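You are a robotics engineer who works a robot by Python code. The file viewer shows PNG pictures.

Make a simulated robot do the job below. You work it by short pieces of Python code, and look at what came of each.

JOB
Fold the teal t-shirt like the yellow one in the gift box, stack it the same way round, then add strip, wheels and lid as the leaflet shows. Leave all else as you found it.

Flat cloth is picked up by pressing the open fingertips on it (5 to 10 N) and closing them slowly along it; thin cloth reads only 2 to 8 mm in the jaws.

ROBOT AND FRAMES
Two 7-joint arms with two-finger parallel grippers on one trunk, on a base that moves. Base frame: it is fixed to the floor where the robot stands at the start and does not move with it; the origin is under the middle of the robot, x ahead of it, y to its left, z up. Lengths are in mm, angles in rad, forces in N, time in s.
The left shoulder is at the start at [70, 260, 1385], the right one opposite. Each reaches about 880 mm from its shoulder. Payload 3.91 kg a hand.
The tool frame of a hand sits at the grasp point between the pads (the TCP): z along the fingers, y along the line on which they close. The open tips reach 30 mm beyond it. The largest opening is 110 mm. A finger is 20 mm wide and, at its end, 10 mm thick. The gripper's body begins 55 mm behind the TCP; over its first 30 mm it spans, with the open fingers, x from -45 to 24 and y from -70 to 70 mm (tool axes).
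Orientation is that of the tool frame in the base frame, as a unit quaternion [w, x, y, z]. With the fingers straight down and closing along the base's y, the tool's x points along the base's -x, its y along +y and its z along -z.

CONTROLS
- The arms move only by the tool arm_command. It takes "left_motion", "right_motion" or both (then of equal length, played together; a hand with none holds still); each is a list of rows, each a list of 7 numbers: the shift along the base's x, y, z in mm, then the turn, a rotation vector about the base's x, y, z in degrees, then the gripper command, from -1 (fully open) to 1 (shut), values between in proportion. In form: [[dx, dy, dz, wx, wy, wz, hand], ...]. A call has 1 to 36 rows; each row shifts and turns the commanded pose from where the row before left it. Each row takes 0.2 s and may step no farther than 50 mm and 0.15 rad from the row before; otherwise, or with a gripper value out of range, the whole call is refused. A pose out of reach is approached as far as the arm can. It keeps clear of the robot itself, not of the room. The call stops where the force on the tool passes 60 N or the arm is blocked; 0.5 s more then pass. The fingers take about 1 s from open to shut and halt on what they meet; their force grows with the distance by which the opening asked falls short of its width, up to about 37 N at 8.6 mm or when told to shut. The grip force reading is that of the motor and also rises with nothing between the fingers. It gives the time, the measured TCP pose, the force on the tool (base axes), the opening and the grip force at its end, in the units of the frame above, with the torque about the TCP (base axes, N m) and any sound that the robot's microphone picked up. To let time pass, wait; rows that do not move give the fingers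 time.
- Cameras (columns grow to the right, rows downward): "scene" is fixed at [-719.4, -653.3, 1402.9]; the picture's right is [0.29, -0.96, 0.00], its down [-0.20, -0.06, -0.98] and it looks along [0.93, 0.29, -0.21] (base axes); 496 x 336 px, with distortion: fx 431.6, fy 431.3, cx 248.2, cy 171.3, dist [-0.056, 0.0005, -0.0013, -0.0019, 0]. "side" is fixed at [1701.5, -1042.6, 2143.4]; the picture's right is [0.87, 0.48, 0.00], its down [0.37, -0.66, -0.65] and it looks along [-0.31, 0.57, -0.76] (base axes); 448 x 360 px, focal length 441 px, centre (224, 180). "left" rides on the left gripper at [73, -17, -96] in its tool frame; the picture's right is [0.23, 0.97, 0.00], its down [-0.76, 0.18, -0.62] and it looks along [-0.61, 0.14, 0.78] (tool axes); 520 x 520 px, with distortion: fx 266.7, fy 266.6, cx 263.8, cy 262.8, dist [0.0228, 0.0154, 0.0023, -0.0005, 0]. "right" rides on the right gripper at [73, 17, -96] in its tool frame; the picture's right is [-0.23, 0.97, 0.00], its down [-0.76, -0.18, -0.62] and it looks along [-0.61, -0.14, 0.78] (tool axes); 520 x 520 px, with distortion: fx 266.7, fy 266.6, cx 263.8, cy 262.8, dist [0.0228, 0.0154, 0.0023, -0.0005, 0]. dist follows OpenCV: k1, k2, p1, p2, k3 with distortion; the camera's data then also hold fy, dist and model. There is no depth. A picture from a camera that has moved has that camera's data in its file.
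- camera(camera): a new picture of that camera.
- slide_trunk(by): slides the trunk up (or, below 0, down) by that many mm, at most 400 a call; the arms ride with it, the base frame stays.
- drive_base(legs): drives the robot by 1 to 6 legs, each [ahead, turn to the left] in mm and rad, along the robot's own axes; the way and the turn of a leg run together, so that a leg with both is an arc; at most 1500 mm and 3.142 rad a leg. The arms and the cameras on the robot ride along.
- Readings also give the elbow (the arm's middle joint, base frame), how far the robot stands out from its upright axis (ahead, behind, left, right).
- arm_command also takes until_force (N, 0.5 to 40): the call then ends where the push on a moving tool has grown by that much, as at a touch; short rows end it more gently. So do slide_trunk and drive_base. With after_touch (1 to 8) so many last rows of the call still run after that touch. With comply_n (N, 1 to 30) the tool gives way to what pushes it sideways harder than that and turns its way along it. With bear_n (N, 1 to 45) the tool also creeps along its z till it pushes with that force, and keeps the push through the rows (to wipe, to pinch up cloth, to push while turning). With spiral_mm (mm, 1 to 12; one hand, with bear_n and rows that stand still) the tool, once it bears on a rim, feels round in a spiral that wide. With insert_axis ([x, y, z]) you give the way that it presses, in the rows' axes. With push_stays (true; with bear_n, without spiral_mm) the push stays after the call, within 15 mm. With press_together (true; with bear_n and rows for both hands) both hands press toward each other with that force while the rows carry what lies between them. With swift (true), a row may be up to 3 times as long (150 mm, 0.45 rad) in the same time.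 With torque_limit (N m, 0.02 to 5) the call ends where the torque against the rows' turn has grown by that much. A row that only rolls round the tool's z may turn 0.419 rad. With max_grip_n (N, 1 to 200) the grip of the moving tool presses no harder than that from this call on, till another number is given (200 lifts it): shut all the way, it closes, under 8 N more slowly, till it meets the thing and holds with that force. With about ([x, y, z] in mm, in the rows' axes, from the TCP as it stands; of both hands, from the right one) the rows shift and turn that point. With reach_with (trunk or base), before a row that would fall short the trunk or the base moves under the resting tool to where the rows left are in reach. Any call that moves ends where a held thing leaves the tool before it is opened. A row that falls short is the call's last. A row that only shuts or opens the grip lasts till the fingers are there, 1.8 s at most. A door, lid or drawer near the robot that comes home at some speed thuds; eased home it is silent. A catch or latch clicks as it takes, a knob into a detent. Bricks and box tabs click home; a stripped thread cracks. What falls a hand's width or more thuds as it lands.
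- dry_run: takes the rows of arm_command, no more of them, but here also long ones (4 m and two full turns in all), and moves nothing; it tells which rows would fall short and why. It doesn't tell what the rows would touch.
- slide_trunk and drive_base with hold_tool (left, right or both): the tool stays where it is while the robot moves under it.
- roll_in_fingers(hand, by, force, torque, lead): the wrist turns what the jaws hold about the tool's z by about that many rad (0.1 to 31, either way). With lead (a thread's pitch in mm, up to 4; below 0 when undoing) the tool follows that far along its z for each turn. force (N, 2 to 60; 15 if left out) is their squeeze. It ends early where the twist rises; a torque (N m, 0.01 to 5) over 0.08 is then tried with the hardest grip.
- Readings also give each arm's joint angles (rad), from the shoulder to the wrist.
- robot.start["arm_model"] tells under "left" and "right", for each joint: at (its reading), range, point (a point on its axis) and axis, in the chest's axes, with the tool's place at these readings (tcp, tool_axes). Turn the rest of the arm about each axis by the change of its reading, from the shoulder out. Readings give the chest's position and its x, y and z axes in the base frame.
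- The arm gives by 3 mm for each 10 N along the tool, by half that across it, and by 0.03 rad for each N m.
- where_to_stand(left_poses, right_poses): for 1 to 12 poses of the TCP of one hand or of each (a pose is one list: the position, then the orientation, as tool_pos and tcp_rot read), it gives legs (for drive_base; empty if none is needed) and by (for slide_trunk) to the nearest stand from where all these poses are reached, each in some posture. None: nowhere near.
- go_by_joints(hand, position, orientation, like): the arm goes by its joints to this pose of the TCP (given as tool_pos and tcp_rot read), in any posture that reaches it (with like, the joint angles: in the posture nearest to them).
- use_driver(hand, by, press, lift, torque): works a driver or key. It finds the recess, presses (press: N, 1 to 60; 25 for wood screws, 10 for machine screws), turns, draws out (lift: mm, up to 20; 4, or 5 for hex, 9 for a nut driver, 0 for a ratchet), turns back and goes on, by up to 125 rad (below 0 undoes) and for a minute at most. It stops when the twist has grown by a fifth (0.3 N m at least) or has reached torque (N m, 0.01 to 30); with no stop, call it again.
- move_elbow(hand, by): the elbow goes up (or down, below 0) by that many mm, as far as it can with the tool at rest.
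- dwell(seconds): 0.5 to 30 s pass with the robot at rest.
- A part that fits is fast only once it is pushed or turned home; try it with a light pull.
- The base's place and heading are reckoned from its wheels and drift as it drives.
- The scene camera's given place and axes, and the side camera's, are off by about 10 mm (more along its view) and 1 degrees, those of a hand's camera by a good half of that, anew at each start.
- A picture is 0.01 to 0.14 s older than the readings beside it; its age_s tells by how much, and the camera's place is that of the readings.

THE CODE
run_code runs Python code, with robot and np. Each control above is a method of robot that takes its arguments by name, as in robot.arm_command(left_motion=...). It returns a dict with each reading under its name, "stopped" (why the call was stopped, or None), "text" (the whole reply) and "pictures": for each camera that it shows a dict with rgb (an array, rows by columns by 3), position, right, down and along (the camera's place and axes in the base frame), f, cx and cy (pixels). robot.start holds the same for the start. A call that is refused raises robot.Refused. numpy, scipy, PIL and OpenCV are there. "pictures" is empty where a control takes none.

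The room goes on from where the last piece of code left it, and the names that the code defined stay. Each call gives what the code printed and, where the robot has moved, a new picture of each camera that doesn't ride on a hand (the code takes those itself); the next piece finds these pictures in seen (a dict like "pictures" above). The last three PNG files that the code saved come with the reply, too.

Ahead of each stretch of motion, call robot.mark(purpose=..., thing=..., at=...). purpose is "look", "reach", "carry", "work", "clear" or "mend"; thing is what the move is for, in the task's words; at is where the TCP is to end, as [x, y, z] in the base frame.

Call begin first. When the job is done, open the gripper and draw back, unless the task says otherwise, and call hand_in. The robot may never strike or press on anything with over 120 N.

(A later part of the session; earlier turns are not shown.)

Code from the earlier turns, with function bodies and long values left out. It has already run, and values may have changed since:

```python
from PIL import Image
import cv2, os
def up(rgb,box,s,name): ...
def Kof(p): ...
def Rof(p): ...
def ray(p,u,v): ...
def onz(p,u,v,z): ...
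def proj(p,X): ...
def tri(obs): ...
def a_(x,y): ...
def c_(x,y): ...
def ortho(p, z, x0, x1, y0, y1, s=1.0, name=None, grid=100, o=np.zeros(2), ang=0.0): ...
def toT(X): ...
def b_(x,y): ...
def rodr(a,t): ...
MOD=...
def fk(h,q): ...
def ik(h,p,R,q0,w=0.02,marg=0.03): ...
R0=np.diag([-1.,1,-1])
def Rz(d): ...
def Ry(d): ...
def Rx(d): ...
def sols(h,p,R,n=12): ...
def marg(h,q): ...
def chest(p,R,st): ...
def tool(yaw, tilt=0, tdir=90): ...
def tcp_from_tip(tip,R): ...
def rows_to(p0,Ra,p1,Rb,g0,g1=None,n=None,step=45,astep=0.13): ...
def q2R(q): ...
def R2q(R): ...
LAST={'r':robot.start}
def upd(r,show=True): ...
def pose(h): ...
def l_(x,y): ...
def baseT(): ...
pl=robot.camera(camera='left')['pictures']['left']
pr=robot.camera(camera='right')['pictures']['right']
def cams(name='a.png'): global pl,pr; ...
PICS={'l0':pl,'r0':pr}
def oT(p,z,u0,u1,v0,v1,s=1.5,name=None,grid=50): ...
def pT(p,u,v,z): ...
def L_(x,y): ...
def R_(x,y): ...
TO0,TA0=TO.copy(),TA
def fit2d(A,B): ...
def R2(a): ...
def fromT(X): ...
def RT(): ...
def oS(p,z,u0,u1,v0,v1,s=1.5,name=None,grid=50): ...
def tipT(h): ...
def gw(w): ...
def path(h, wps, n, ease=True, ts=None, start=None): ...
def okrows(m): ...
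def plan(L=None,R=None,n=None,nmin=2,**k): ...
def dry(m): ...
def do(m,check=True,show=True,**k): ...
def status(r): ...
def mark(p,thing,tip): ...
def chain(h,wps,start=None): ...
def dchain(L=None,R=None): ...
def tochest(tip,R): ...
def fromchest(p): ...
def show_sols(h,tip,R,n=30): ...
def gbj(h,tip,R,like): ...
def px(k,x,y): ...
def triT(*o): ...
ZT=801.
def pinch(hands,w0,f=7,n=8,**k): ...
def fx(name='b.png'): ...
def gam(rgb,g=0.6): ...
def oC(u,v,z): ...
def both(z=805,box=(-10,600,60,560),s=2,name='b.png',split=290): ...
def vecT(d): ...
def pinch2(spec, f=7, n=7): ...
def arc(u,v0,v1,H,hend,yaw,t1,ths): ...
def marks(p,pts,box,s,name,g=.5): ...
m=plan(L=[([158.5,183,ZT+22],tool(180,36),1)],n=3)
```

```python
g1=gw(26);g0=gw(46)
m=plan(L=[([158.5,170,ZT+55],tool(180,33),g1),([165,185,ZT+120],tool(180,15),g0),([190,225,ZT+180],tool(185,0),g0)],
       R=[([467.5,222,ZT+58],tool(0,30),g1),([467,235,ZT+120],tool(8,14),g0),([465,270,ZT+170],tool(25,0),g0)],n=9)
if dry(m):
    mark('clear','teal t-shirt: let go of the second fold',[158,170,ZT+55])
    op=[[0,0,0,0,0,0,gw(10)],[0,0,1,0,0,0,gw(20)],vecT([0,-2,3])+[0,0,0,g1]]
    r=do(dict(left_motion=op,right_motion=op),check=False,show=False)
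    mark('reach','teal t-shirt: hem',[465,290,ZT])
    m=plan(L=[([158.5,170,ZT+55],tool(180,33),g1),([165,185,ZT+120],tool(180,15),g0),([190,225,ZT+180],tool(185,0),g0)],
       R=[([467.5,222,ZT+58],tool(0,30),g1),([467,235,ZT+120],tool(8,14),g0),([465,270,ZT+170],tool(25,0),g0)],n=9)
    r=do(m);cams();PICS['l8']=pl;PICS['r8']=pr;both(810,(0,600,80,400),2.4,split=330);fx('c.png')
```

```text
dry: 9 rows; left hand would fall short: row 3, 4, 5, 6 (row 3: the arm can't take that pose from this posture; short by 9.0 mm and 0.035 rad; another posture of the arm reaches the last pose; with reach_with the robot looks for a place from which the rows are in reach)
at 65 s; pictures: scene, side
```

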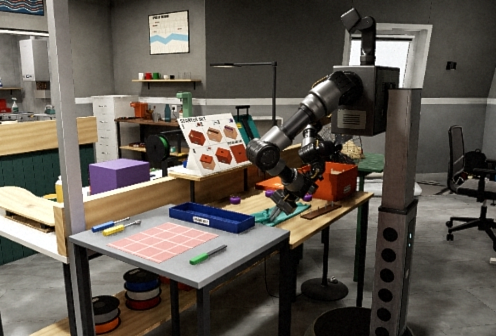

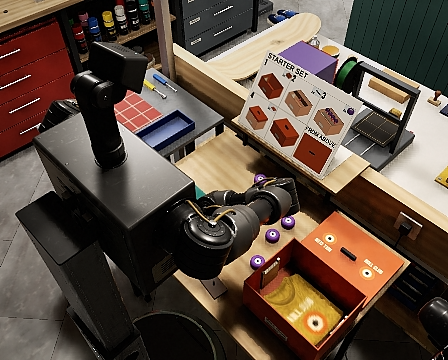

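```python
def mkrel(v2,t2,n):
    return plan(L=[([158.5,178,ZT+55],tool(180,33),g1),([160,v2,ZT+110],tool(180,t2),g0),([175,255,ZT+180],tool(185,0),g0)],
       R=[([467.5,222,ZT+58],tool(0,30),g1),([467,240,ZT+115],tool(8,14),g0),([465,275,ZT+170],tool(25,0),g0)],n=n,ts=[0,1,2.6,4.5])
for a in [(215,20,11),(225,22,12),(205,12,14)]:
    ok=dry(mkrel(*a))
    if ok: break
if ok:
    mark('clear','teal t-shirt: let go of the second fold',[158,178,ZT+55])
    op=[[0,0,0,0,0,0,gw(10)],[0,0,1,0,0,0,gw(20)],vecT([0,-2,3])+[0,0,0,g1]]
    r=do(dict(left_motion=op,right_motion=op),check=False,show=False)
    mark('reach','teal t-shirt: hem',[465,290,ZT])
    r=do(mkrel(*a),check=False);cams();PICS['l8']=pl;PICS['r8']=pr;both(810,(0,600,80,400),2.4,split=330);fx('c.png')
```

```text
dry: 11 rows; every row is in reach
t 73.5 stopped: None base [ 430.  -167.2   92.8] chest z 1383.7
  left tip [175.1 255.6 981.1] F_T [ 0.1  0.1 -0.2] w 44.9 g 0.0 q [ 1.52  0.62 -1.92  2.04 -1.24 -0.21  1.44]
  right tip [464.5 274.8 970.9] F_T [ 0.3 -0.1  0.4] w 45.1 g 0.0 q [ 1.56  0.09 -2.    1.8  -1.15 -0.11  1.3 ]
at 73 s; pictures: scene, side, a.png, b.png, c.png
```

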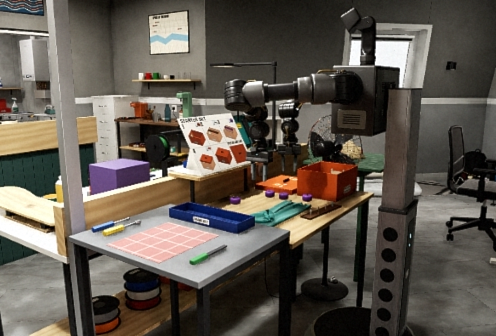

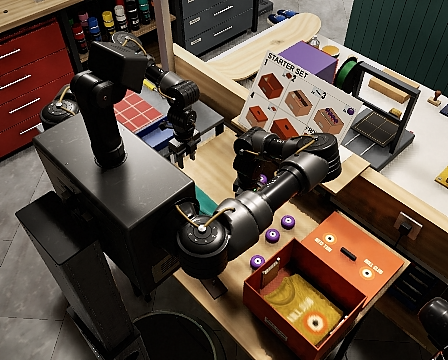

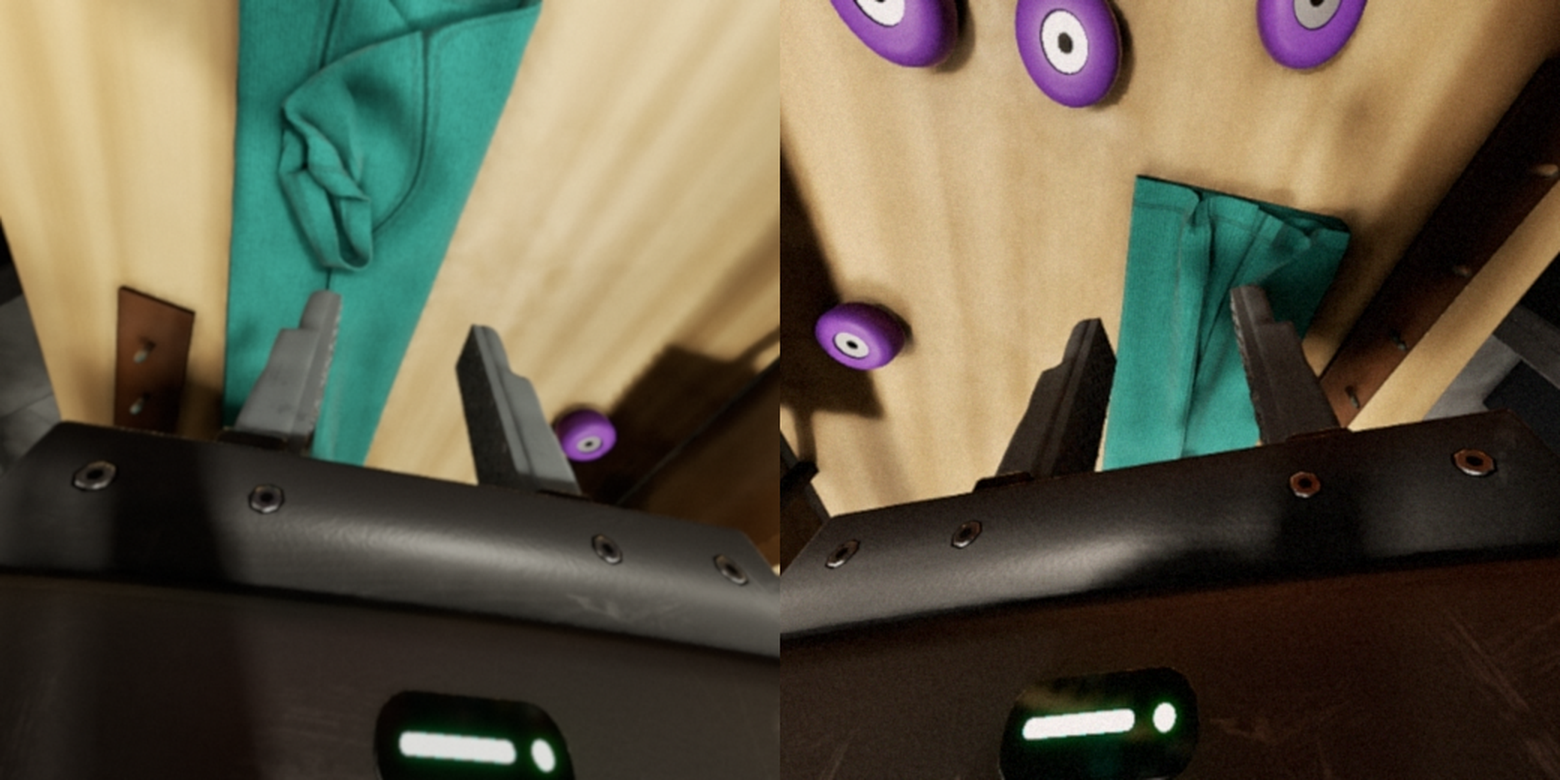

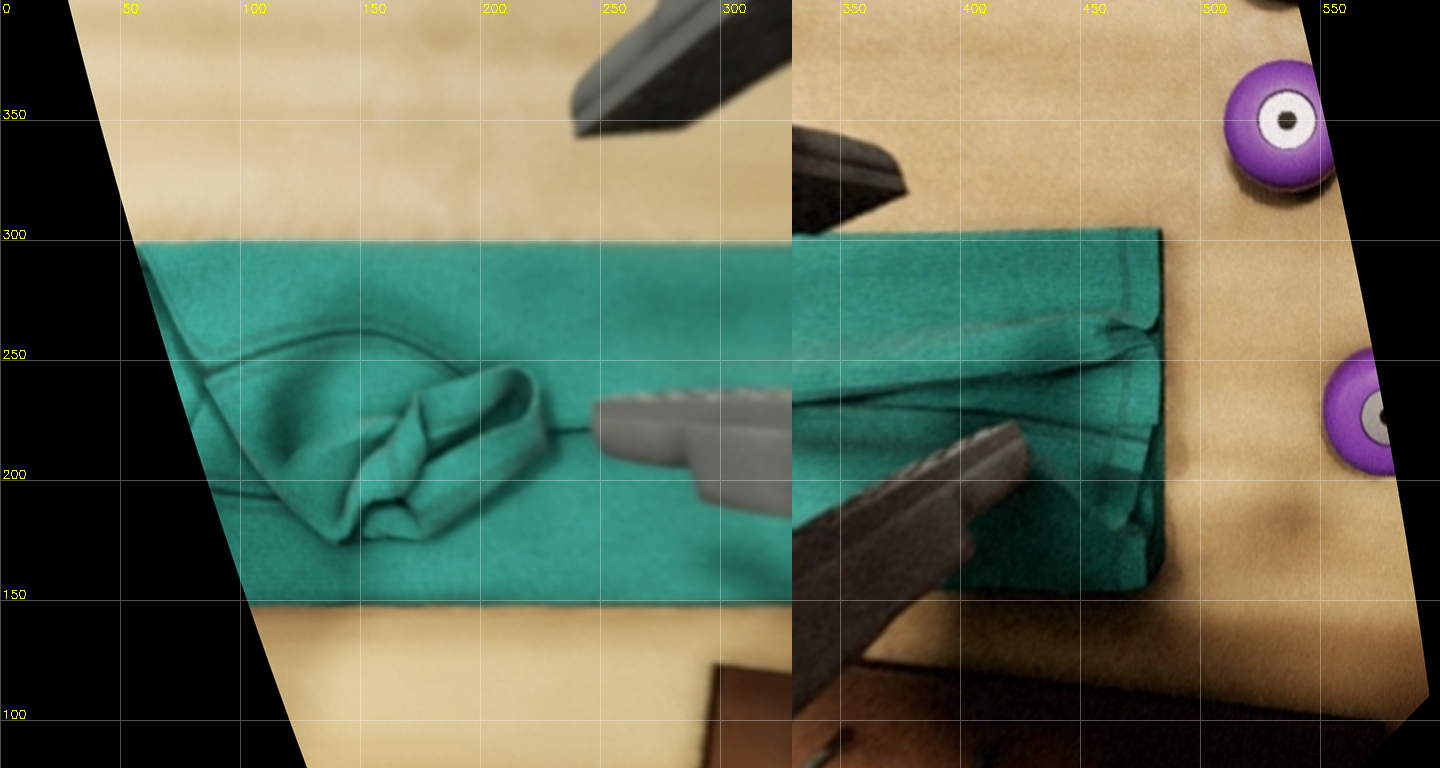

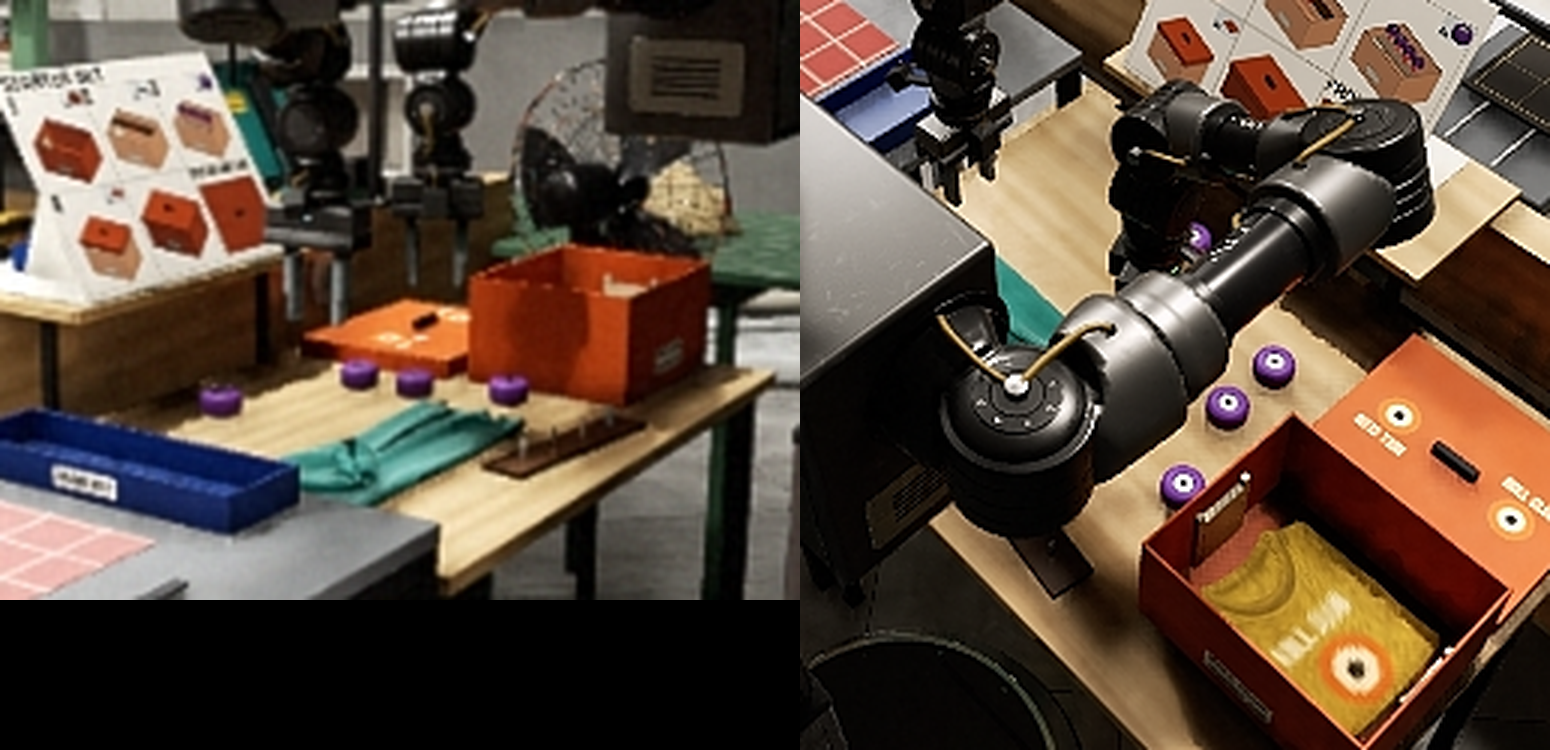

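```python
def virt(wps,dth=0,dz=0):
    c=np.r_[baseT()[:2],0];A=Rz(-dth)
    return [(c+A@(np.array(w[0],float)-c)-[0,0,dz],A@w[1],w[2]) for w in wps]
def pair(c,h,ang,sp=126,tilt=0,tdir=0,g=0,splay=0):
    # ang: direction from the left hand to the right hand
    d=np.array([np.cos(np.radians(ang)),np.sin(np.radians(ang)),0]);c=np.array([c[0],c[1],ZT+h]);T=Rz(tdir)@Ry(-tilt)@Rz(-tdir)
    return (c-d*sp/2,T@tool(ang+180,splay,ang),g),(c+d*sp/2,T@tool(ang,splay,ang+180),g)
def LR(prs): return [p[0] for p in prs],[p[1] for p in prs]
for dz in (0,-80):
  for sp in (0,5):
    prs=[pair((447,226),120,90,splay=sp),pair((447,226),2,90,splay=sp),pair((500,226),170,90,splay=sp),pair((430,226),140,90,splay=sp),pair((350,226),100,90,tilt=10,splay=sp),pair((300,226),25,90,tilt=18,splay=sp),pair((300,226),90,90,tilt=10,splay=sp),pair((425,226),5,90,splay=sp),pair((400,226),240,90,splay=sp)]
    L,R=LR(prs);print(dz,sp);dchain(virt(L,0,dz),virt(R,0,dz))
```

```text
0 0
dry: 9 rows; left hand would fall short: row 1, 2, 3, 4, 5, 8, 9 (row 1: the arm would meet the other arm; short by 82.0 mm and 0.419 rad; another posture of the arm reaches the last pose; with reach_with the robot looks for a place from which the rows are in reach)
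right hand would fall short: row 1, 4, 6, 7, 9 (row 1: the arm would meet the other arm; short by 9.0 mm and 0.192 rad; another posture of the arm reaches the last pose; with reach_with the robot looks for a place from which the rows are in reach)
0 5
dry: 9 rows; left hand would fall short: row 1, 2, 3, 4, 5, 7, 8, 9 (row 1: joint 5, 7 at its end (1 is at the shoulder); short by 85.0 mm and 0.436 rad; another posture of the arm reaches the last pose; with reach_with the robot looks for a place from which the rows are in reach)
right hand would fall short: row 5, 6, 7, 8 (row 5: the arm would meet the other arm; short by 93.0 mm and 0.175 rad; another posture of the arm reaches the last pose; with reach_with the robot looks for a place from which the rows are in reach)
-80 0
dry: 9 rows; left hand would fall short: row 1, 2, 3, 4, 5, 6, 7, 8, 9 (row 1: joint 5, 7 at its end (1 is at the shoulder); short by 93.0 mm and 0.489 rad; another posture of the arm reaches the last pose; with reach_with the robot looks for a place from which the rows are in reach)
right hand would fall short: row 4, 5, 6, 7 (row 4: the arm would meet the other arm; short by 12.0 mm and 0.0 rad; another posture of the arm reaches the last pose; with reach_with the robot looks for a place from which the rows are in reach)
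-80 5
dry: 9 rows; left hand would fall short: row 1, 2, 3, 4, 5, 6, 7, 8, 9 (row 1: joint 5, 7 at its end (1 is at the shoulder); short by 102.0 mm and 0.524 rad; another posture of the arm reaches the last pose; with reach_with the robot looks for a place from which the rows are in reach)
right hand would fall short: row 5, 6, 7, 9 (row 5: the arm would meet the other arm; short by 94.0 mm and 0.175 rad; another posture of the arm reaches the last pose; with reach_with the robot looks for a place from which the rows are in reach)
at 73 s; pictures: scene, side
```

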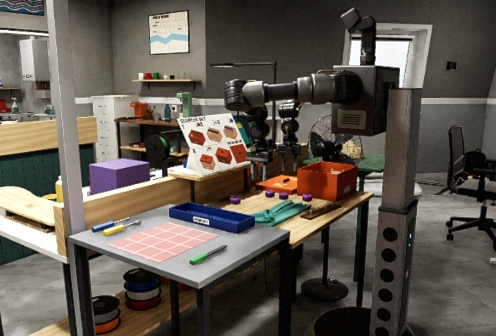

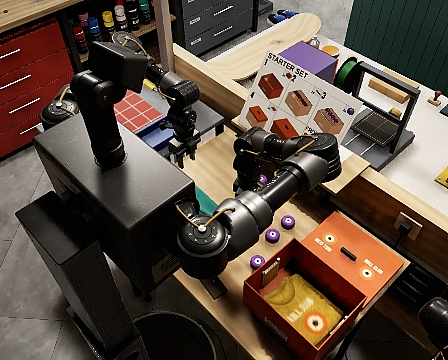

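```python
import re
def short(t): return t.replace('; with reach_with the robot looks for a place from which the rows are in reach','').replace(' (1 is at the shoulder)','').replace('; another posture of the arm reaches the last pose','; other posture').replace('\n',' | ')
def dry(m):
    t=robot.dry_run(**m)['text'];print('dry:',len(list(m.values())[0]),'rows;',short(t));return 'every row is in reach' in t
def hemseq(u0,ue,sp,spl):
    k=dict(splay=spl,sp=sp)
    return [pair((447,226),120,90,**k),pair((447,226),2,90,**k),pair((u0,226),160,90,**k),pair(((u0+ue)/2,226),120,90,tilt=5,**k),pair((ue,226),25,90,tilt=15,**k),pair((ue,226),90,90,tilt=10,**k),pair((ue+130,226),5,90,**k),pair((ue+100,226),240,90,**k)]
for dth in (35,50):
  for u0,ue in((500,300),(330,135)):
   for spl in (0,6):
    L,R=LR(hemseq(u0,ue,126,spl));print(dth,u0,ue,spl);dchain(virt(L,dth,0),virt(R,dth,0))
```

```text
35 500 300 0
dry: 8 rows; left hand would fall short: row 1, 2, 3, 4, 7, 8 (row 1: joint 2, 5 at its end; short by 97.0 mm and 0.175 rad; no clear posture reaches the last pose from here; it does with the tool turned by [-0.209, -0.157, 0.0] rad about the base axes)
35 500 300 6
dry: 8 rows; left hand would fall short: row 1, 2, 3, 4, 7, 8 (row 1: the arm would meet the robot's body; short by 90.0 mm and 0.157 rad; the last pose is in reach with the trunk moved by -450.0 mm)
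35 330 135 0
dry: 8 rows; left hand would fall short: row 1, 2, 3 (row 1: joint 2, 5 at its end; short by 97.0 mm and 0.175 rad; the last pose is in reach with the trunk moved by -300.0 mm) | right hand would fall short: row 5 (row 5: the arm would meet the other arm; short by 29.0 mm and 0.035 rad; other posture)
35 330 135 6
dry: 8 rows; left hand would fall short: row 1, 2, 3 (row 1: the arm would meet the robot's body; short by 90.0 mm and 0.157 rad; the last pose is in reach with the trunk moved by -300.0 mm) | right hand would fall short: row 5 (row 5: joint 3 at its end; short by 21.0 mm and 0.017 rad; other posture)
50 500 300 0
dry: 8 rows; left hand would fall short: row 1, 2, 3, 4, 5, 6, 7, 8 (row 1: joint 2, 5 at its end; short by 176.0 mm and 0.192 rad; no clear posture reaches the last pose from here) | right hand would fall short: row 8 (row 8: joint 3, 4 at its end; short by 29.0 mm and 0.0 rad; the last pose is in reach with the trunk moved by -300.0 mm)
50 500 300 6
dry: 8 rows; left hand would fall short: row 1, 2, 3, 4, 5, 7, 8 (row 1: the arm would meet the robot's body; short by 167.0 mm and 0.192 rad; no clear posture reaches the last pose from here; it does with the tool turned by [-0.209, -0.471, -0.035] rad about the base axes)
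50 330 135 0
dry: 8 rows; left hand would fall short: row 1, 2, 3, 4, 7, 8 (row 1: joint 2, 5 at its end; short by 176.0 mm and 0.192 rad; other posture)
50 330 135 6
dry: 8 rows; left hand would fall short: row 1, 2, 3, 4, 7, 8 (row 1: the arm would meet the robot's body; short by 167.0 mm and 0.192 rad; other posture)
at 73 s; pictures: scene, side
```

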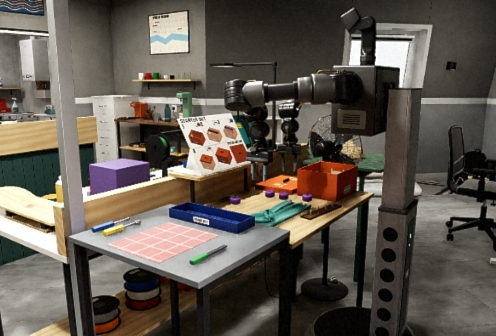

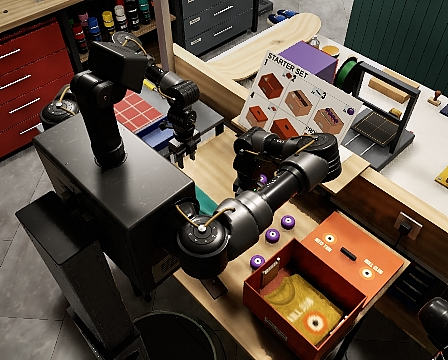

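```python
import time
s=seen['side']
def oSd(u,v,z):
    X=onz(s,u,v,z);return np.r_[R2(-TA0)@(X[:2]-TO0),z]
b=baseT()
for uv in [(35,140),(196,183),(113,100),(135,225)]:
    for z in (1440,): print(uv,(R2(-np.radians(b[2]))@(oSd(*uv,z)[:2]-b[:2])).round())
def segd(p1,q1,p2,q2):
    t=np.linspace(0,1,7)[:,None];A=p1+(q1-p1)*t;d=q2-p2;k=np.clip((A-p2)@d/max(d@d,1e-9),0,1)[:,None];return np.linalg.norm(A-(p2+k*d),axis=1).min()
def caps(h,q):
    p,R,pts,ax=fk(h,q);sg=-1 if h=='left' else 1
    return [(pts[2],pts[3],52),(pts[3]-ax[3]*25,pts[3]+ax[3]*25,58),(pts[3],pts[4],50),(pts[4]-ax[4]*15,pts[4]+ax[4]*15,48),(pts[5]-ax[5]*15,pts[5]+ax[5]*15,48),(pts[5],p-R[:,2]*95,40),(p+R@[-10,-45,-72],p+R@[-10,45,-72],35),(p+R@[73,sg*17,-100],p+R@[40,0,-120],24)]
def bodyd(cs):
    m=1e9
    for a,b,r in cs:
        A=a+(b-a)*np.linspace(0,1,6)[:,None]
        for lo,hi in (([-110,-185,-240],[140,185,75]),([-280,-110,-1400],[-100,110,-100])):
            m=min(m,np.linalg.norm(np.maximum(np.maximum(np.array(lo)-A,A-np.array(hi)),0),axis=1).min()-r)
    return m
def armd(c1,c2): return min(segd(a[0],a[1],b[0],b[1])-a[2]-b[2] for a in c1 for b in c2)
def famil(h,tip,R,st,n=10):
    p,Rc=chest(np.array(tip)-30*R[:,2],R,st);out=[]
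    for q in sols(h,p,Rc,n=n):
        c=caps(h,q)
        if bodyd(c)>0: out.append((q,c))
    return out
def best(pr_,st,n=10):
    A=famil('left',pr_[0][0],pr_[0][1],st,n);B=famil('right',pr_[1][0],pr_[1][1],st,n);bs=(-9,None,None,None)
    for qa,ca in A:
        for qb,cb in B:
            sc=min(marg('left',qa),marg('right',qb))
            if sc>bs[0]:
                d=armd(ca,cb)
                if d>5: bs=(sc,qa,qb,d)
    return bs,len(A),len(B)
t0=time.time()
for st in [(430,-300,90,1383),(430,-300,90,1250),(430,-300,110,1250),(430,-250,110,1150),(600,-250,125,1300)]:
    for nm,pp in [('P1',pair((447,226),2,90,splay=5)),('P2',pair((200,226),25,90,tilt=10,splay=5))]:
        bs,a,b_=best(pp,st);print(st,nm,a,b_,round(bs[0],2),None if bs[1] is None else (bs[1].round(2).tolist(),bs[2].round(2).tolist(),round(bs[3])))
print(time.time()-t0)
```

```text
(35, 140) [-20. 200.]
(196, 183) [ 145. -157.]
(113, 100) [189. 186.]
(135, 225) [ -10. -149.]
(430, -300, 90, 1383) P1 3 0 -9 None
(430, -300, 90, 1383) P2 9 0 -9 None
(430, -300, 90, 1250) P1 1 3 -9 None
(430, -300, 90, 1250) P2 3 0 -9 None
(430, -300, 110, 1250) P1 0 3 -9 None
(430, -300, 110, 1250) P2 3 0 -9 None
(430, -250, 110, 1150) P1 0 2 -9 None
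(430, -250, 110, 1150) P2 5 0 -9 None
(600, -250, 125, 1300) P1 1 6 0.03 ([1.02, -0.25, -1.5, 1.12, -1.44, -0.63, 2.25], [1.09, 0.37, -1.38, 1.23, -1.44, -0.33, -0.17], 54)
(600, -250, 125, 1300) P2 1 0 -9 None
3.098839282989502
at 73 s; pictures: none, as the robot has not moved
```

```python
RG=MOD['left']['rg'];MY=np.diag([1.,-1,1]);SH=np.array([69.8,260.2,0]);E_=np.array([31,0,-378.4]);F_=np.array([-31,0,-232.]);D6=77.6
def RX(t): c,s=np.cos(t),np.sin(t);o=np.ones_like(t);z=0*t;return np.stack([o,z,z,z,c,-s,z,s,c],-1).reshape(-1,3,3)
def RY(t): c,s=np.cos(t),np.sin(t);o=np.ones_like(t);z=0*t;return np.stack([c,z,s,z,o,z,-s,z,c],-1).reshape(-1,3,3)
def RZ(t): c,s=np.cos(t),np.sin(t);o=np.ones_like(t);z=0*t;return np.stack([c,-s,z,s,c,z,z,z,o],-1).reshape(-1,3,3)
def tr(A): return A.transpose(0,2,1)
Q5=np.linspace(-1.44,1.44,37)
def aik(h,p,R,Q5=Q5):
    if h=='right': p=MY@p;R=MY@R@MY
    Rh=R@R0.T;W=p-SH+Rh@np.array([0,0,190.]);w7=Rh.T@W;L2=W@W
    q5=Q5;g=F_+np.stack([0*q5,0*q5,-D6*np.cos(q5)],-1)
    # R4=Ry(-q4); R4^T e = Ry(q4) e = (31c-378.4s,0,-31s-378.4c)
    A=2*(g[:,0]*31+g[:,2]*-378.4);B=2*(g[:,0]*-378.4+g[:,2]*-31);Cc=L2-E_@E_-(g*g).sum(1)-(D6*np.sin(q5))**2
    k=Cc/np.hypot(A,B);ok=np.abs(k)<1;q5=q5[ok];q4=np.arctan2(B,A)[ok]+np.arccos(k[ok])
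    ax=31*np.cos(q4)-378.4*np.sin(q4)-31;az=-31*np.sin(q4)-378.4*np.cos(q4)-232
    wy=az*np.sin(q5);rho=np.hypot(w7[0],w7[1]);ok=np.abs(wy)<rho
    q4,q5,ax,az,wy=[x[ok] for x in(q4,q5,ax,az,wy)]
    ph=np.arctan2(w7[1],w7[0]);sn=np.arcsin(wy/rho);q7=np.r_[sn-ph,np.pi-sn-ph];q7=(q7+np.pi)%(2*np.pi)-np.pi
    q4,q5,ax,az=[np.r_[x,x] for x in(q4,q5,ax,az)]
    wx=np.cos(q7)*w7[0]-np.sin(q7)*w7[1];bz=az*np.cos(q5)-D6
    q6=np.arctan2(wx,w7[2])-np.arctan2(ax,bz);q6=(q6+np.pi)%(2*np.pi)-np.pi
    if len(q6)==0: return np.zeros((0,7)),None
    R6f=Rh@tr(RZ(q7));R5f=R6f@RY(q6);R4f=R5f@tr(RX(q5));Rs=R4f@RY(q4)
    q2=np.arcsin(np.clip(-Rs[:,1,2],-1,1));q1=-np.arctan2(Rs[:,0,2],Rs[:,2,2]);q3=np.arctan2(Rs[:,1,0],Rs[:,1,1])
    Q=np.stack([q1,q2,q3,q4,q5,q6,q7],1);ok=np.all((Q>RG[:,0])&(Q<RG[:,1]),1)
    el=SH+Rs@E_;p5=el+R4f@F_;Wc=np.broadcast_to(W+SH,el.shape);n=len(el);one=np.ones((n,1))
    sp=[(SH+(el-SH)*t,52) for t in(.35,.55,.75)]+[(el+R4f[:,:,1]*t,56) for t in(-22,22)]+[(el+(p5-el)*t,48) for t in(.3,.55,.8)]+[(p5+R4f[:,:,0]*t,46) for t in(-14,14)]+[(Wc+R5f[:,:,1]*t,46) for t in(-14,14)]+[(one*(p+R@np.array(x,float)),r_) for x,r_ in[([0,0,-130],40),([-10,-42,-75],35),([-10,0,-75],35),([-10,42,-75],35),([73,-17,-100],24)]]
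    C=np.stack([x for x,_ in sp],1)[ok];rad=np.array([r_ for _,r_ in sp],float)
    if h=='right': C=C*[1,-1,1]
    return Q[ok],(C,rad)
BOXES=[(np.array([-20,-185,-240]),np.array([175,185,60])),(np.array([-240,-110,-1400]),np.array([-40,110,-100]))]
def fam(h,tip,R,st):
    Q,c=aik(h,*chest(np.array(tip)-30*R[:,2],R,st))
    if len(Q)==0: return Q,None,None,None
    C,rad=c;bd=np.min([(np.linalg.norm(np.maximum(np.maximum(lo-C,C-hi),0),axis=2)-rad).min(1) for lo,hi in BOXES],0)
    mg=np.minimum(Q-RG[:,0],RG[:,1]-Q);mg[:,3]=np.minimum(Q[:,3]-0.3,RG[3,1]-Q[:,3]);mg=np.minimum(mg.min(1),bd/100)
    return Q,C,rad,mg
def best(pp,st):
    A=fam('left',pp[0][0],pp[0][1],st);B=fam('right',pp[1][0],pp[1][1],st)
    if len(A[0])==0 or len(B[0])==0: return -1,None,None
    ia=np.argsort(-A[3])[:14];ib=np.argsort(-B[3])[:14]
    d=(np.linalg.norm(A[1][ia][:,None,:,None]-B[1][ib][None,:,None],axis=-1)-A[2][:,None]-B[2]).min((2,3))
    sc=np.minimum(np.minimum(A[3][ia][:,None],B[3][ib][None]),d/100);i,j=np.unravel_index(sc.argmax(),sc.shape)
    return sc[i,j],A[0][ia[i]],B[0][ib[j]]
for h in('left','right'):
    q=np.array(LAST['r'][h+'_joint angles']);p,R,_,_=fk(h,q);print(q,aik(h,p,R,np.array([q[4]]))[0])
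t0=time.time();print(best(pair((447,226),2,90,splay=5),(600,-250,125,1300)),time.time()-t0)
```

```text
[ 1.517  0.616 -1.92   2.044 -1.244 -0.209  1.435] [[ 1.517  0.616 -1.92   2.043 -1.244 -0.209  1.434]]
[ 1.557  0.087 -2.002  1.796 -1.15  -0.11   1.299] [[ 1.558  0.086 -2.002  1.796 -1.15  -0.11   1.299]]
(np.float64(-0.2017390919247614), array([ 1.017, -0.252, -1.488,  1.12 , -1.44 , -0.633,  2.247]), array([ 1.427,  0.316, -2.112,  1.367, -0.96 ,  0.064,  0.123])) 0.0066449642181396484
at 73 s; pictures: none, as the robot has not moved
```

```python
t0=time.time()
for spl in (0,8):
  print('splay',spl,'(pair at u=0,v=226, right hand far)')
  for v0 in (-100,-180,-260):
    row=''
    for du in (-200,-100,0,100,200,300,400,500):
        bs=(-9,)
        for hd in (70,90,110,130,150,170):
            for zc in (1130,1230,1330,1420):
                sc=best(pair((0,226),2,90,splay=spl),(du,v0,hd,zc))[0]
                if sc>bs[0]: bs=(sc,hd,zc)
        row+=' %4d:%5.2f/%3d/%4d'%((du,)+bs)
    print(v0,row)
print(time.time()-t0)
```

```text
splay 0 (pair at u=0,v=226, right hand far)
-100  -200:-0.23/ 70/1330 -100:-0.00/ 70/1330    0: 0.12/ 90/1420  100: 0.14/110/1420  200: 0.09/130/1420  300: 0.14/130/1330  400: 0.08/150/1130  500: 0.11/150/1230
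-180  -200:-0.07/ 70/1130 -100:-0.05/ 70/1130    0: 0.09/ 90/1330  100: 0.06/110/1420  200: 0.02/110/1230  300: 0.14/130/1330  400:-0.11/130/1130  500:-0.24/150/1230
-260  -200:-0.14/ 70/1330 -100:-0.16/ 90/1130    0: 0.07/ 90/1130  100: 0.02/110/1130  200: 0.03/110/1130  300: 0.00/130/1130  400:-0.03/130/1130  500:-1.00/ 70/1130
splay 8 (pair at u=0,v=226, right hand far)
-100  -200:-0.23/ 70/1330 -100:-0.08/ 70/1330    0: 0.11/ 90/1330  100: 0.23/110/1420  200: 0.24/130/1420  300: 0.26/130/1230  400: 0.20/150/1130  500: 0.25/150/1130
-180  -200:-0.16/ 70/1130 -100:-0.14/ 70/1130    0: 0.02/ 90/1330  100: 0.14/110/1420  200: 0.03/110/1130  300: 0.27/130/1130  400:-0.05/150/1130  500:-0.01/150/1130
-260  -200:-0.20/ 70/1130 -100:-0.18/ 90/1130    0: 0.02/ 90/1130  100: 0.03/110/1230  200:-0.04/110/1130  300: 0.12/130/1130  400:-0.04/130/1130  500:-1.00/ 70/1130
1.4762914180755615
at 73 s; pictures: none, as the robot has not moved
```

```python
def pair(c,h,ang,sp=126,tilt=0,tdir=0,g=0,splay=0,yo=0,lean=0):
    d=np.array([np.cos(np.radians(ang)),np.sin(np.radians(ang)),0]);c=np.array([c[0],c[1],ZT+h]);T=Rz(tdir)@Ry(-tilt)@Rz(-tdir)
    return (c-d*sp/2,T@tool(ang+180+yo,splay+lean,ang),g),(c+d*sp/2,T@tool(ang+yo,splay-lean,ang+180),g)
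def score(prs,st): return [round(float(best(p,st)[0]),2) for p in prs]
res=[]
for u0,v0 in[(430,-167),(430,-120),(500,-120),(560,-120),(620,-120),(560,-167),(620,-167)]:
  rr=[]
  for hd in (90,100,110,120,130):
    for zc in (1230,1300,1380):
      for yo in(0,-20):
        for spl,ln in((4,0),(6,6),(8,0)):
            k=dict(splay=spl,yo=yo,lean=ln)
            sc=score([pair((447,226),2,90,**k),pair((447,226),60,90,**k),pair((350,226),130,90,**k)],(u0,v0,hd,zc))
            rr.append((min(sc),u0,v0,hd,zc,yo,spl,ln,sc))
  rr.sort(reverse=True)
  for x in rr[:3]: print(x)
```

```text
(0.01, 430, -167, 100, 1380, 0, 6, 6, [0.02, 0.01, 0.04])
(0.01, 430, -167, 100, 1380, -20, 6, 6, [0.02, 0.01, 0.02])
(-0.07, 430, -167, 100, 1380, 0, 8, 0, [-0.07, -0.06, 0.09])
(0.0, 430, -120, 100, 1380, 0, 8, 0, [0.06, 0.06, 0.0])
(0.0, 430, -120, 100, 1380, -20, 8, 0, [0.06, 0.06, 0.0])
(-0.02, 430, -120, 100, 1380, 0, 4, 0, [-0.02, -0.01, 0.04])
(0.12, 500, -120, 110, 1380, 0, 8, 0, [0.14, 0.15, 0.12])
(0.09, 500, -120, 110, 1380, 0, 6, 6, [0.23, 0.23, 0.09])
(0.05, 500, -120, 110, 1380, 0, 4, 0, [0.05, 0.08, 0.08])
(0.2, 560, -120, 120, 1380, -20, 6, 6, [0.21, 0.22, 0.2])
(0.11, 560, -120, 120, 1380, -20, 8, 0, [0.11, 0.14, 0.21])
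(0.06, 560, -120, 120, 1380, 0, 6, 6, [0.21, 0.22, 0.06])
(0.11, 620, -120, 130, 1380, 0, 6, 6, [0.14, 0.11, 0.28])
(0.11, 620, -120, 130, 1380, -20, 6, 6, [0.14, 0.11, 0.28])
(0.1, 620, -120, 120, 1300, -20, 8, 0, [0.15, 0.1, 0.11])
(0.03, 560, -167, 110, 1230, 0, 8, 0, [0.03, 0.04, 0.04])
(0.03, 560, -167, 110, 1230, 0, 6, 6, [0.03, 0.03, 0.03])
(0.02, 560, -167, 110, 1300, -20, 8, 0, [0.15, 0.06, 0.02])
(0.11, 620, -167, 120, 1300, -20, 8, 0, [0.13, 0.11, 0.12])
(0.1, 620, -167, 120, 1300, -20, 6, 6, [0.19, 0.11, 0.1])
(0.1, 620, -167, 120, 1230, -20, 8, 0, [0.1, 0.1, 0.13])
at 73 s; pictures: none, as the robot has not moved
```

```python
import itertools
def T2(yaw,tu,tv): # fingers lean toward +u by tu and toward +v by tv
    return Ry(-tu)@Rx(tv)@tool(yaw)
def bestfam(A,B):
    if len(A[0])==0 or len(B[0])==0: return -1
    ia=np.argsort(-A[3])[:10];ib=np.argsort(-B[3])[:10]
    d=(np.linalg.norm(A[1][ia][:,None,:,None]-B[1][ib][None,:,None],axis=-1)-A[2][:,None]-B[2]).min((2,3))
    return np.minimum(np.minimum(A[3][ia][:,None],B[3][ib][None]),d/100).max()
for hd in (93,105,115):
  for zc in (1300,1383):
    st=(430,-167,hd,zc)
    Ls={k:fam('left',[450,163,ZT+2],T2(*k),st) for k in itertools.product((270,250,230),(0,5),(0,10,20,30))}
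    Rs={k:fam('right',[450,289,ZT+2],T2(*k),st) for k in itertools.product((90,70,50),(0,5),(0,-5,5))}
    rr=sorted([(round(bestfam(Ls[a],Rs[b]),2),a,b) for a in Ls for b in Rs],reverse=True)
    print(st,'along u',rr[:3])
    Ls={k:fam('left',[465,163,ZT+2],T2(*k),st) for k in itertools.product((180,200),(0,15,30),(0,8))}
    Rs={k:fam('right',[465,289,ZT+2],T2(*k),st) for k in itertools.product((0,20),(0,-15,-30),(0,-8))}
    rr=sorted([(round(bestfam(Ls[a],Rs[b]),2),a,b) for a in Ls for b in Rs],reverse=True)
    print(st,'along v',rr[:3])
print('box')
for u0,v0 in[(430,-167),(500,-130),(560,-120)]:
  rr=[]
  for hd in (30,40,50,60,70):
    for zc in (1300,1360,1425):
        k=dict(splay=5)
        sc=score([pair((640,205),375,-90,tilt=25,**k),pair((680,205),240,-90,tilt=20,**k),pair((780,205),140,-90,tilt=15,**k),pair((875,205),60,-90,tilt=12,**k)],(u0,v0,hd,zc))
        rr.append((min(sc),min(sc[1:]),u0,v0,hd,zc,sc))
  rr.sort(reverse=True)
  for x in rr[:3]: print(x)
```

```text
(430, -167, 93, 1300) along u [(np.float64(0.26), (270, 5, 30), (90, 0, 5)), (np.float64(0.26), (270, 5, 30), (90, 0, 0)), (np.float64(0.26), (270, 5, 30), (70, 0, 5))]
(430, -167, 93, 1300) along v [(np.float64(0.52), (200, 30, 8), (20, -30, 0)), (np.float64(0.52), (200, 30, 8), (20, -30, -8)), (np.float64(0.52), (200, 30, 8), (0, -30, -8))]
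(430, -167, 93, 1383) along u [(np.float64(0.25), (270, 5, 30), (90, 0, 5)), (np.float64(0.25), (270, 5, 30), (70, 0, 5)), (np.float64(0.25), (270, 5, 30), (50, 0, 5))]
(430, -167, 93, 1383) along v [(np.float64(0.53), (200, 30, 8), (20, -30, 0)), (np.float64(0.53), (200, 30, 8), (20, -30, -8)), (np.float64(0.53), (200, 30, 8), (0, -30, -8))]
(430, -167, 105, 1300) along u [(np.float64(0.16), (270, 5, 30), (90, 5, 5)), (np.float64(0.16), (270, 5, 30), (90, 5, 0)), (np.float64(0.16), (270, 5, 30), (90, 5, -5))]
(430, -167, 105, 1300) along v [(np.float64(0.28), (200, 30, 8), (20, -15, 0)), (np.float64(0.28), (200, 30, 8), (20, -15, -8)), (np.float64(0.28), (200, 30, 8), (20, -30, 0))]
(430, -167, 105, 1383) along u [(np.float64(0.14), (270, 5, 30), (90, 5, 5)), (np.float64(0.14), (270, 5, 30), (90, 5, 0)), (np.float64(0.14), (270, 5, 30), (90, 5, -5))]
(430, -167, 105, 1383) along v [(np.float64(0.29), (200, 30, 8), (20, -15, 0)), (np.float64(0.29), (200, 30, 8), (20, -15, -8)), (np.float64(0.29), (200, 30, 8), (20, -30, 0))]
(430, -167, 115, 1300) along u [(np.float64(-0.06), (270, 5, 30), (90, 5, 5)), (np.float64(-0.06), (270, 5, 30), (90, 5, 0)), (np.float64(-0.06), (270, 5, 30), (90, 5, -5))]
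(430, -167, 115, 1300) along v [(np.float64(0.08), (200, 30, 8), (20, 0, 0)), (np.float64(0.08), (200, 30, 8), (20, 0, -8)), (np.float64(0.08), (200, 30, 8), (20, -15, 0))]
(430, -167, 115, 1383) along u [(np.float64(-0.07), (270, 5, 30), (90, 5, 5)), (np.float64(-0.07), (270, 5, 30), (90, 5, 0)), (np.float64(-0.07), (270, 5, 30), (90, 5, -5))]
(430, -167, 115, 1383) along v [(np.float64(0.08), (200, 30, 8), (20, 0, 0)), (np.float64(0.08), (200, 30, 8), (20, 0, -8)), (np.float64(0.08), (200, 30, 8), (20, -15, 0))]
box
(-1.0, -1.0, 430, -167, 70, 1425, [-0.12, 0.05, -1.0, -1.0])
(-1.0, -1.0, 430, -167, 70, 1360, [-0.04, 0.06, -1.0, -1.0])
(-1.0, -1.0, 430, -167, 70, 1300, [0.13, 0.1, -1.0, -1.0])
(-0.3, -0.3, 500, -130, 60, 1300, [-0.03, -0.3, 0.04, -0.15])
(-1.0, -0.33, 500, -130, 60, 1360, [-1.0, -0.33, -0.1, -0.23])
(-1.0, -1.0, 500, -130, 70, 1425, [-1.0, -0.22, -0.05, -1.0])
(-0.37, -0.37, 560, -120, 70, 1300, [-0.24, -0.37, 0.02, -0.22])
(-1.0, -1.0, 560, -120, 70, 1425, [-1.0, -1.0, 0.03, -0.32])
(-1.0, -1.0, 560, -120, 70, 1360, [-1.0, -1.0, 0.02, -0.29])
at 73 s; pictures: none, as the robot has not moved
```

```python
t0=time.time()
keys=[(690,235),(780,140),(875,65)]
out=[]
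for u0,v0 in[(430,-167),(430,-110),(500,-110),(500,-167),(560,-120),(560,-200),(620,-200),(700,-250),(760,-300)]:
  rr=[]
  for hd in (40,50,60,70,80,90):
    for zc in (1130,1220,1310,1400):
        st=(u0,v0,hd,zc);sc=[];ar=[]
        for u,hh in keys:
            Ls={k:fam('left',[u,268,ZT+hh],T2(*k),st) for k in itertools.product((90,115),(10,30),(0,))}
            Rs={k:fam('right',[u,142,ZT+hh],T2(*k),st) for k in itertools.product((270,295),(0,15),(5,15))}
            b=max([(round(float(bestfam(Ls[a],Rs[b])),2),a,b) for a in Ls for b in Rs]);sc.append(b[0]);ar.append(b[1:])
            if b[0]<-0.1: break
        if len(sc)==3: rr.append((min(sc),st,sc,ar))
  rr.sort(reverse=True)
  for x in rr[:2]: print(x)
print(time.time()-t0)
```

```text
(0.33, (430, -167, 50, 1130), [0.37, 0.4, 0.33], [((115, 30, 0), (295, 0, 15)), ((115, 30, 0), (295, 0, 5)), ((115, 30, 0), (295, 15, 15))])
(0.27, (430, -167, 50, 1220), [0.27, 0.39, 0.31], [((115, 30, 0), (295, 0, 15)), ((115, 30, 0), (295, 0, 5)), ((115, 30, 0), (295, 15, 15))])
(0.32, (430, -110, 40, 1130), [0.32, 0.33, 0.49], [((115, 10, 0), (295, 0, 15)), ((115, 30, 0), (295, 0, 15)), ((115, 30, 0), (295, 0, 15))])
(0.24, (430, -110, 50, 1130), [0.32, 0.29, 0.24], [((115, 10, 0), (295, 0, 5)), ((115, 30, 0), (295, 0, 5)), ((115, 30, 0), (295, 15, 5))])
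(0.23, (500, -110, 50, 1130), [0.23, 0.24, 0.33], [((115, 10, 0), (295, 0, 5)), ((115, 30, 0), (295, 0, 5)), ((115, 30, 0), (295, 0, 5))])
(0.14, (500, -110, 40, 1130), [0.14, 0.23, 0.38], [((115, 10, 0), (295, 0, 15)), ((115, 10, 0), (295, 0, 15)), ((115, 30, 0), (295, 0, 15))])
(0.25, (500, -167, 60, 1130), [0.26, 0.29, 0.25], [((115, 30, 0), (295, 0, 5)), ((115, 30, 0), (295, 0, 5)), ((115, 30, 0), (295, 15, 5))])
(0.23, (500, -167, 50, 1130), [0.23, 0.31, 0.43], [((115, 10, 0), (295, 0, 15)), ((115, 30, 0), (295, 0, 15)), ((115, 30, 0), (295, 0, 5))])
(0.12, (560, -120, 60, 1130), [0.12, 0.12, 0.13], [((115, 10, 0), (270, 0, 5)), ((115, 30, 0), (295, 0, 5)), ((115, 30, 0), (295, 0, 5))])
(0.12, (560, -120, 50, 1130), [0.12, 0.15, 0.31], [((115, 10, 0), (295, 0, 5)), ((115, 10, 0), (295, 0, 5)), ((115, 30, 0), (295, 0, 5))])
(0.19, (560, -200, 70, 1130), [0.23, 0.19, 0.19], [((115, 30, 0), (270, 0, 15)), ((115, 30, 0), (295, 0, 5)), ((115, 30, 0), (295, 15, 5))])
(0.15, (560, -200, 60, 1130), [0.15, 0.25, 0.43], [((115, 30, 0), (270, 0, 15)), ((115, 30, 0), (295, 0, 5)), ((115, 30, 0), (295, 0, 5))])
(0.16, (620, -200, 70, 1130), [0.2, 0.16, 0.24], [((115, 30, 0), (270, 0, 15)), ((115, 30, 0), (270, 0, 15)), ((115, 30, 0), (295, 0, 5))])
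(0.1, (620, -200, 80, 1130), [0.31, 0.15, 0.1], [((115, 30, 0), (270, 0, 5)), ((115, 30, 0), (270, 15, 5)), ((115, 30, 0), (270, 15, 5))])
(0.09, (700, -250, 80, 1130), [0.09, 0.17, 0.16], [((115, 30, 0), (270, 0, 15)), ((115, 30, 0), (270, 0, 5)), ((115, 30, 0), (270, 0, 15))])
(0.07, (700, -250, 90, 1130), [0.22, 0.26, 0.07], [((115, 30, 0), (270, 0, 15)), ((115, 30, 0), (270, 0, 5)), ((115, 30, 0), (295, 15, 15))])
(0.03, (760, -300, 90, 1130), [0.03, 0.19, 0.21], [((115, 30, 0), (295, 0, 15)), ((115, 30, 0), (270, 0, 5)), ((115, 30, 0), (270, 0, 15))])
(-0.06, (760, -300, 90, 1310), [-0.06, 0.14, 0.09], [((115, 30, 0), (295, 0, 5)), ((115, 30, 0), (270, 0, 15)), ((115, 30, 0), (295, 15, 5))])
8.109509706497192
at 73 s; pictures: none, as the robot has not moved
```

```python
def stage(st,keys,Lo,Ro,vL=163,vR=289,top=2):
    # keys: (u,h,extra tilt toward +u); the same hand angles all along
    FL={k:[fam('left',[u,vL,ZT+hh],T2(k[0],k[1]+t,k[2]),st) for u,hh,t in keys] for k in Lo}
    FR={k:[fam('right',[u,vR,ZT+hh],T2(k[0],k[1]+t,k[2]),st) for u,hh,t in keys] for k in Ro}
    rr=[]
    for a in FL:
        for b in FR:
            sc=[round(float(bestfam(x,y)),2) for x,y in zip(FL[a],FR[b])];rr.append((min(sc),a,b,sc))
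    rr.sort(reverse=True);return rr[:top]
for hd in (85,93,102):
  for zc in (1130,1200,1290,1383):
    for ln in (10,20):
        print(hd,zc,ln,stage((430,-167,hd,zc),[(447,2,0),(470,150,0),(370,110,5),(300,25,10)],list(itertools.product((270,250),(0,),(ln,))),list(itertools.product((90,70),(0,),(0,-5,5))),top=1))
```

```text
85 1130 10 [(-1.0, (270, 0, 10), (90, 0, 5), [-0.04, 0.03, -1.0, -1.0])]
85 1130 20 [(-1.0, (270, 0, 20), (90, 0, 5), [-0.28, -0.01, -1.0, -1.0])]
85 1200 10 [(-1.0, (270, 0, 10), (90, 0, 5), [-0.04, -0.07, -1.0, -1.0])]
85 1200 20 [(-1.0, (270, 0, 20), (90, 0, 5), [-0.28, -0.27, -1.0, -1.0])]
85 1290 10 [(-1.0, (270, 0, 10), (90, 0, 5), [0.07, -0.1, -0.26, -1.0])]
85 1290 20 [(-1.0, (270, 0, 20), (90, 0, 5), [0.07, -0.32, -0.26, -1.0])]
85 1383 10 [(-1.0, (270, 0, 10), (90, 0, 5), [0.04, -0.09, -0.31, -1.0])]
85 1383 20 [(-1.0, (270, 0, 20), (90, 0, 5), [0.04, -0.3, -0.31, -1.0])]
93 1130 10 [(-1.0, (270, 0, 10), (90, 0, 5), [-0.15, -0.04, -0.05, -1.0])]
93 1130 20 [(-1.0, (270, 0, 20), (90, 0, 5), [-0.34, -0.07, -1.0, -1.0])]
93 1200 10 [(-1.0, (270, 0, 10), (90, 0, 5), [-0.14, -0.19, -0.04, -1.0])]
93 1200 20 [(-1.0, (270, 0, 20), (90, 0, 5), [-1.0, -0.35, -0.32, -1.0])]
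93 1290 10 [(-0.42, (270, 0, 10), (90, 0, 5), [0.1, -0.21, -0.05, -0.42])]
93 1290 20 [(-1.0, (270, 0, 20), (90, 0, 5), [0.18, -1.0, -0.09, -0.42])]
93 1383 10 [(-0.37, (270, 0, 10), (90, 0, 5), [0.13, -0.2, -0.08, -0.37])]
93 1383 20 [(-0.37, (270, 0, 20), (90, 0, 5), [0.24, 0.01, -0.08, -0.37])]
102 1130 10 [(-0.28, (270, 0, 10), (90, 0, 5), [-0.28, -0.14, 0.09, -0.15])]
102 1130 20 [(-1.0, (270, 0, 20), (90, 0, 5), [-1.0, -0.29, -0.05, -0.21])]
102 1200 10 [(-0.34, (270, 0, 10), (90, 0, 5), [-0.28, -0.34, 0.06, -0.15])]
102 1200 20 [(-1.0, (270, 0, 20), (90, 0, 5), [-1.0, -1.0, -0.1, -0.15])]
102 1290 10 [(-1.0, (270, 0, 10), (90, 0, 5), [-0.1, -1.0, 0.06, -0.2])]
102 1290 20 [(-1.0, (270, 0, 20), (90, 0, 5), [0.06, -1.0, -0.1, -0.2])]
102 1383 10 [(-0.35, (270, 0, 10), (90, 0, 5), [-0.07, -0.35, 0.13, -0.21])]
102 1383 20 [(-0.21, (270, 0, 20), (90, 0, 5), [0.11, -0.12, 0.13, -0.21])]
at 73 s; pictures: none, as the robot has not moved
```

```python
def stage2(st,pts,Lo,Ro,vL=163,vR=289):
    out=[]
    for u,hh in pts:
        Ls={k:fam('left',[u,vL,ZT+hh],T2(*k),st) for k in Lo};Rs={k:fam('right',[u,vR,ZT+hh],T2(*k),st) for k in Ro}
        out.append(max([(round(float(bestfam(Ls[a],Rs[b])),2),a,b) for a in Ls for b in Rs]))
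    return out
for hd in (93,102,110,118):
  for zc in (1200,1290,1383):
    st=(430,-167,hd,zc)
    a=stage2(st,[(465,2)],list(itertools.product((180,200),(10,20),(5,))),list(itertools.product((0,20),(0,-15),(-5,))))
    b=stage2(st,[(380,150),(250,25),(150,25),(80,25)],list(itertools.product((180,200),(20,35),(5,))),list(itertools.product((0,20),(0,-20),(-5,))))
    c=stage2(st,[(270,5),(330,5),(400,5)],list(itertools.product((270,250),(0,-8),(5,12))),list(itertools.product((90,70),(0,-8),(0,-5))))
    print(hd,zc,'P1',a,'fold',[x[0] for x in b],'P3',[x[0] for x in c])
```

```text
93 1200 P1 [(0.22, (200, 20, 5), (20, -15, -5))] fold [0.04, -0.02, -1.0, -1.0] P3 [-0.17, 0.06, 0.05]
93 1290 P1 [(0.25, (200, 20, 5), (20, -15, -5))] fold [0.13, -0.09, -1.0, -1.0] P3 [-0.23, 0.01, 0.11]
93 1383 P1 [(0.25, (200, 20, 5), (20, -15, -5))] fold [0.32, -0.22, -1.0, -1.0] P3 [-0.28, -0.07, 0.2]
102 1200 P1 [(0.08, (200, 20, 5), (20, -15, -5))] fold [0.18, 0.24, -0.13, -1.0] P3 [0.1, 0.13, -0.08]
102 1290 P1 [(0.14, (200, 20, 5), (20, -15, -5))] fold [0.26, 0.19, -0.22, -1.0] P3 [0.05, 0.15, 0.14]
102 1383 P1 [(0.18, (200, 20, 5), (20, -15, -5))] fold [0.44, 0.1, -1.0, -1.0] P3 [-0.04, 0.2, 0.17]
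110 1200 P1 [(-0.07, (200, 20, 5), (20, 0, -5))] fold [0.26, 0.39, 0.13, -0.17] P3 [0.12, 0.03, -0.21]
110 1290 P1 [(-0.02, (200, 20, 5), (20, 0, -5))] fold [0.36, 0.43, 0.06, -0.28] P3 [0.21, 0.17, -0.04]
110 1383 P1 [(0.01, (200, 20, 5), (20, 0, -5))] fold [0.5, 0.35, -0.08, -1.0] P3 [0.21, 0.21, -0.01]
118 1200 P1 [(-0.22, (200, 20, 5), (20, 0, -5))] fold [0.25, 0.51, 0.37, 0.12] P3 [0.09, -0.11, -1.0]
118 1290 P1 [(-0.16, (200, 20, 5), (20, 0, -5))] fold [0.29, 0.54, 0.32, 0.04] P3 [0.18, 0.03, -0.23]
118 1383 P1 [(-0.17, (200, 20, 5), (20, 0, -5))] fold [0.32, 0.54, 0.22, -0.13] P3 [0.22, 0.03, -0.19]
at 73 s; pictures: none, as the robot has not moved
```

```python
def two(u,h,a,b,g=0,vL=163,vR=289,du=0): return (np.array([u-du,vL,ZT+h]),T2(*a),g),(np.array([u+du,vR,ZT+h]),T2(*b),g)
for dth,ue in((0,300),(8,250),(8,220)):
    prs=[two(440,120,(190,20,5),(20,-15,-5),du=15),two(465,2,(200,22,5),(20,-15,-5)),two(ue+215,175,(200,35,5),(20,-15,-5)),two(ue+120,160,(200,35,5),(20,-15,-5)),two(ue+40,90,(200,35,5),(20,-12,-5)),two(ue,25,(200,38,5),(20,-10,-5)),two(ue-10,90,(200,30,5),(20,-15,-5)),
         two(ue+150,70,(260,0,14),(80,0,-3)),two(ue+170,5,(265,0,14),(85,0,-3)),two(ue+60,240,(265,10,20),(85,10,5))]
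    L,R=LR(prs);print(dth,ue);dchain(virt(L,dth,0),virt(R,dth,0))
```

```text
0 300
dry: 10 rows; left hand would fall short: row 8, 9, 10 (row 8: joint 5, 7 at its end; short by 41.0 mm and 0.262 rad; other posture)
8 250
dry: 10 rows; left hand would fall short: row 8, 9, 10 (row 8: joint 5, 7 at its end; short by 21.0 mm and 0.122 rad; other posture)
8 220
dry: 10 rows; left hand would fall short: row 8, 9, 10 (row 8: joint 5, 7 at its end; short by 18.0 mm and 0.105 rad; the last pose is in reach with the trunk moved by -300.0 mm)
at 73 s; pictures: scene, side
```

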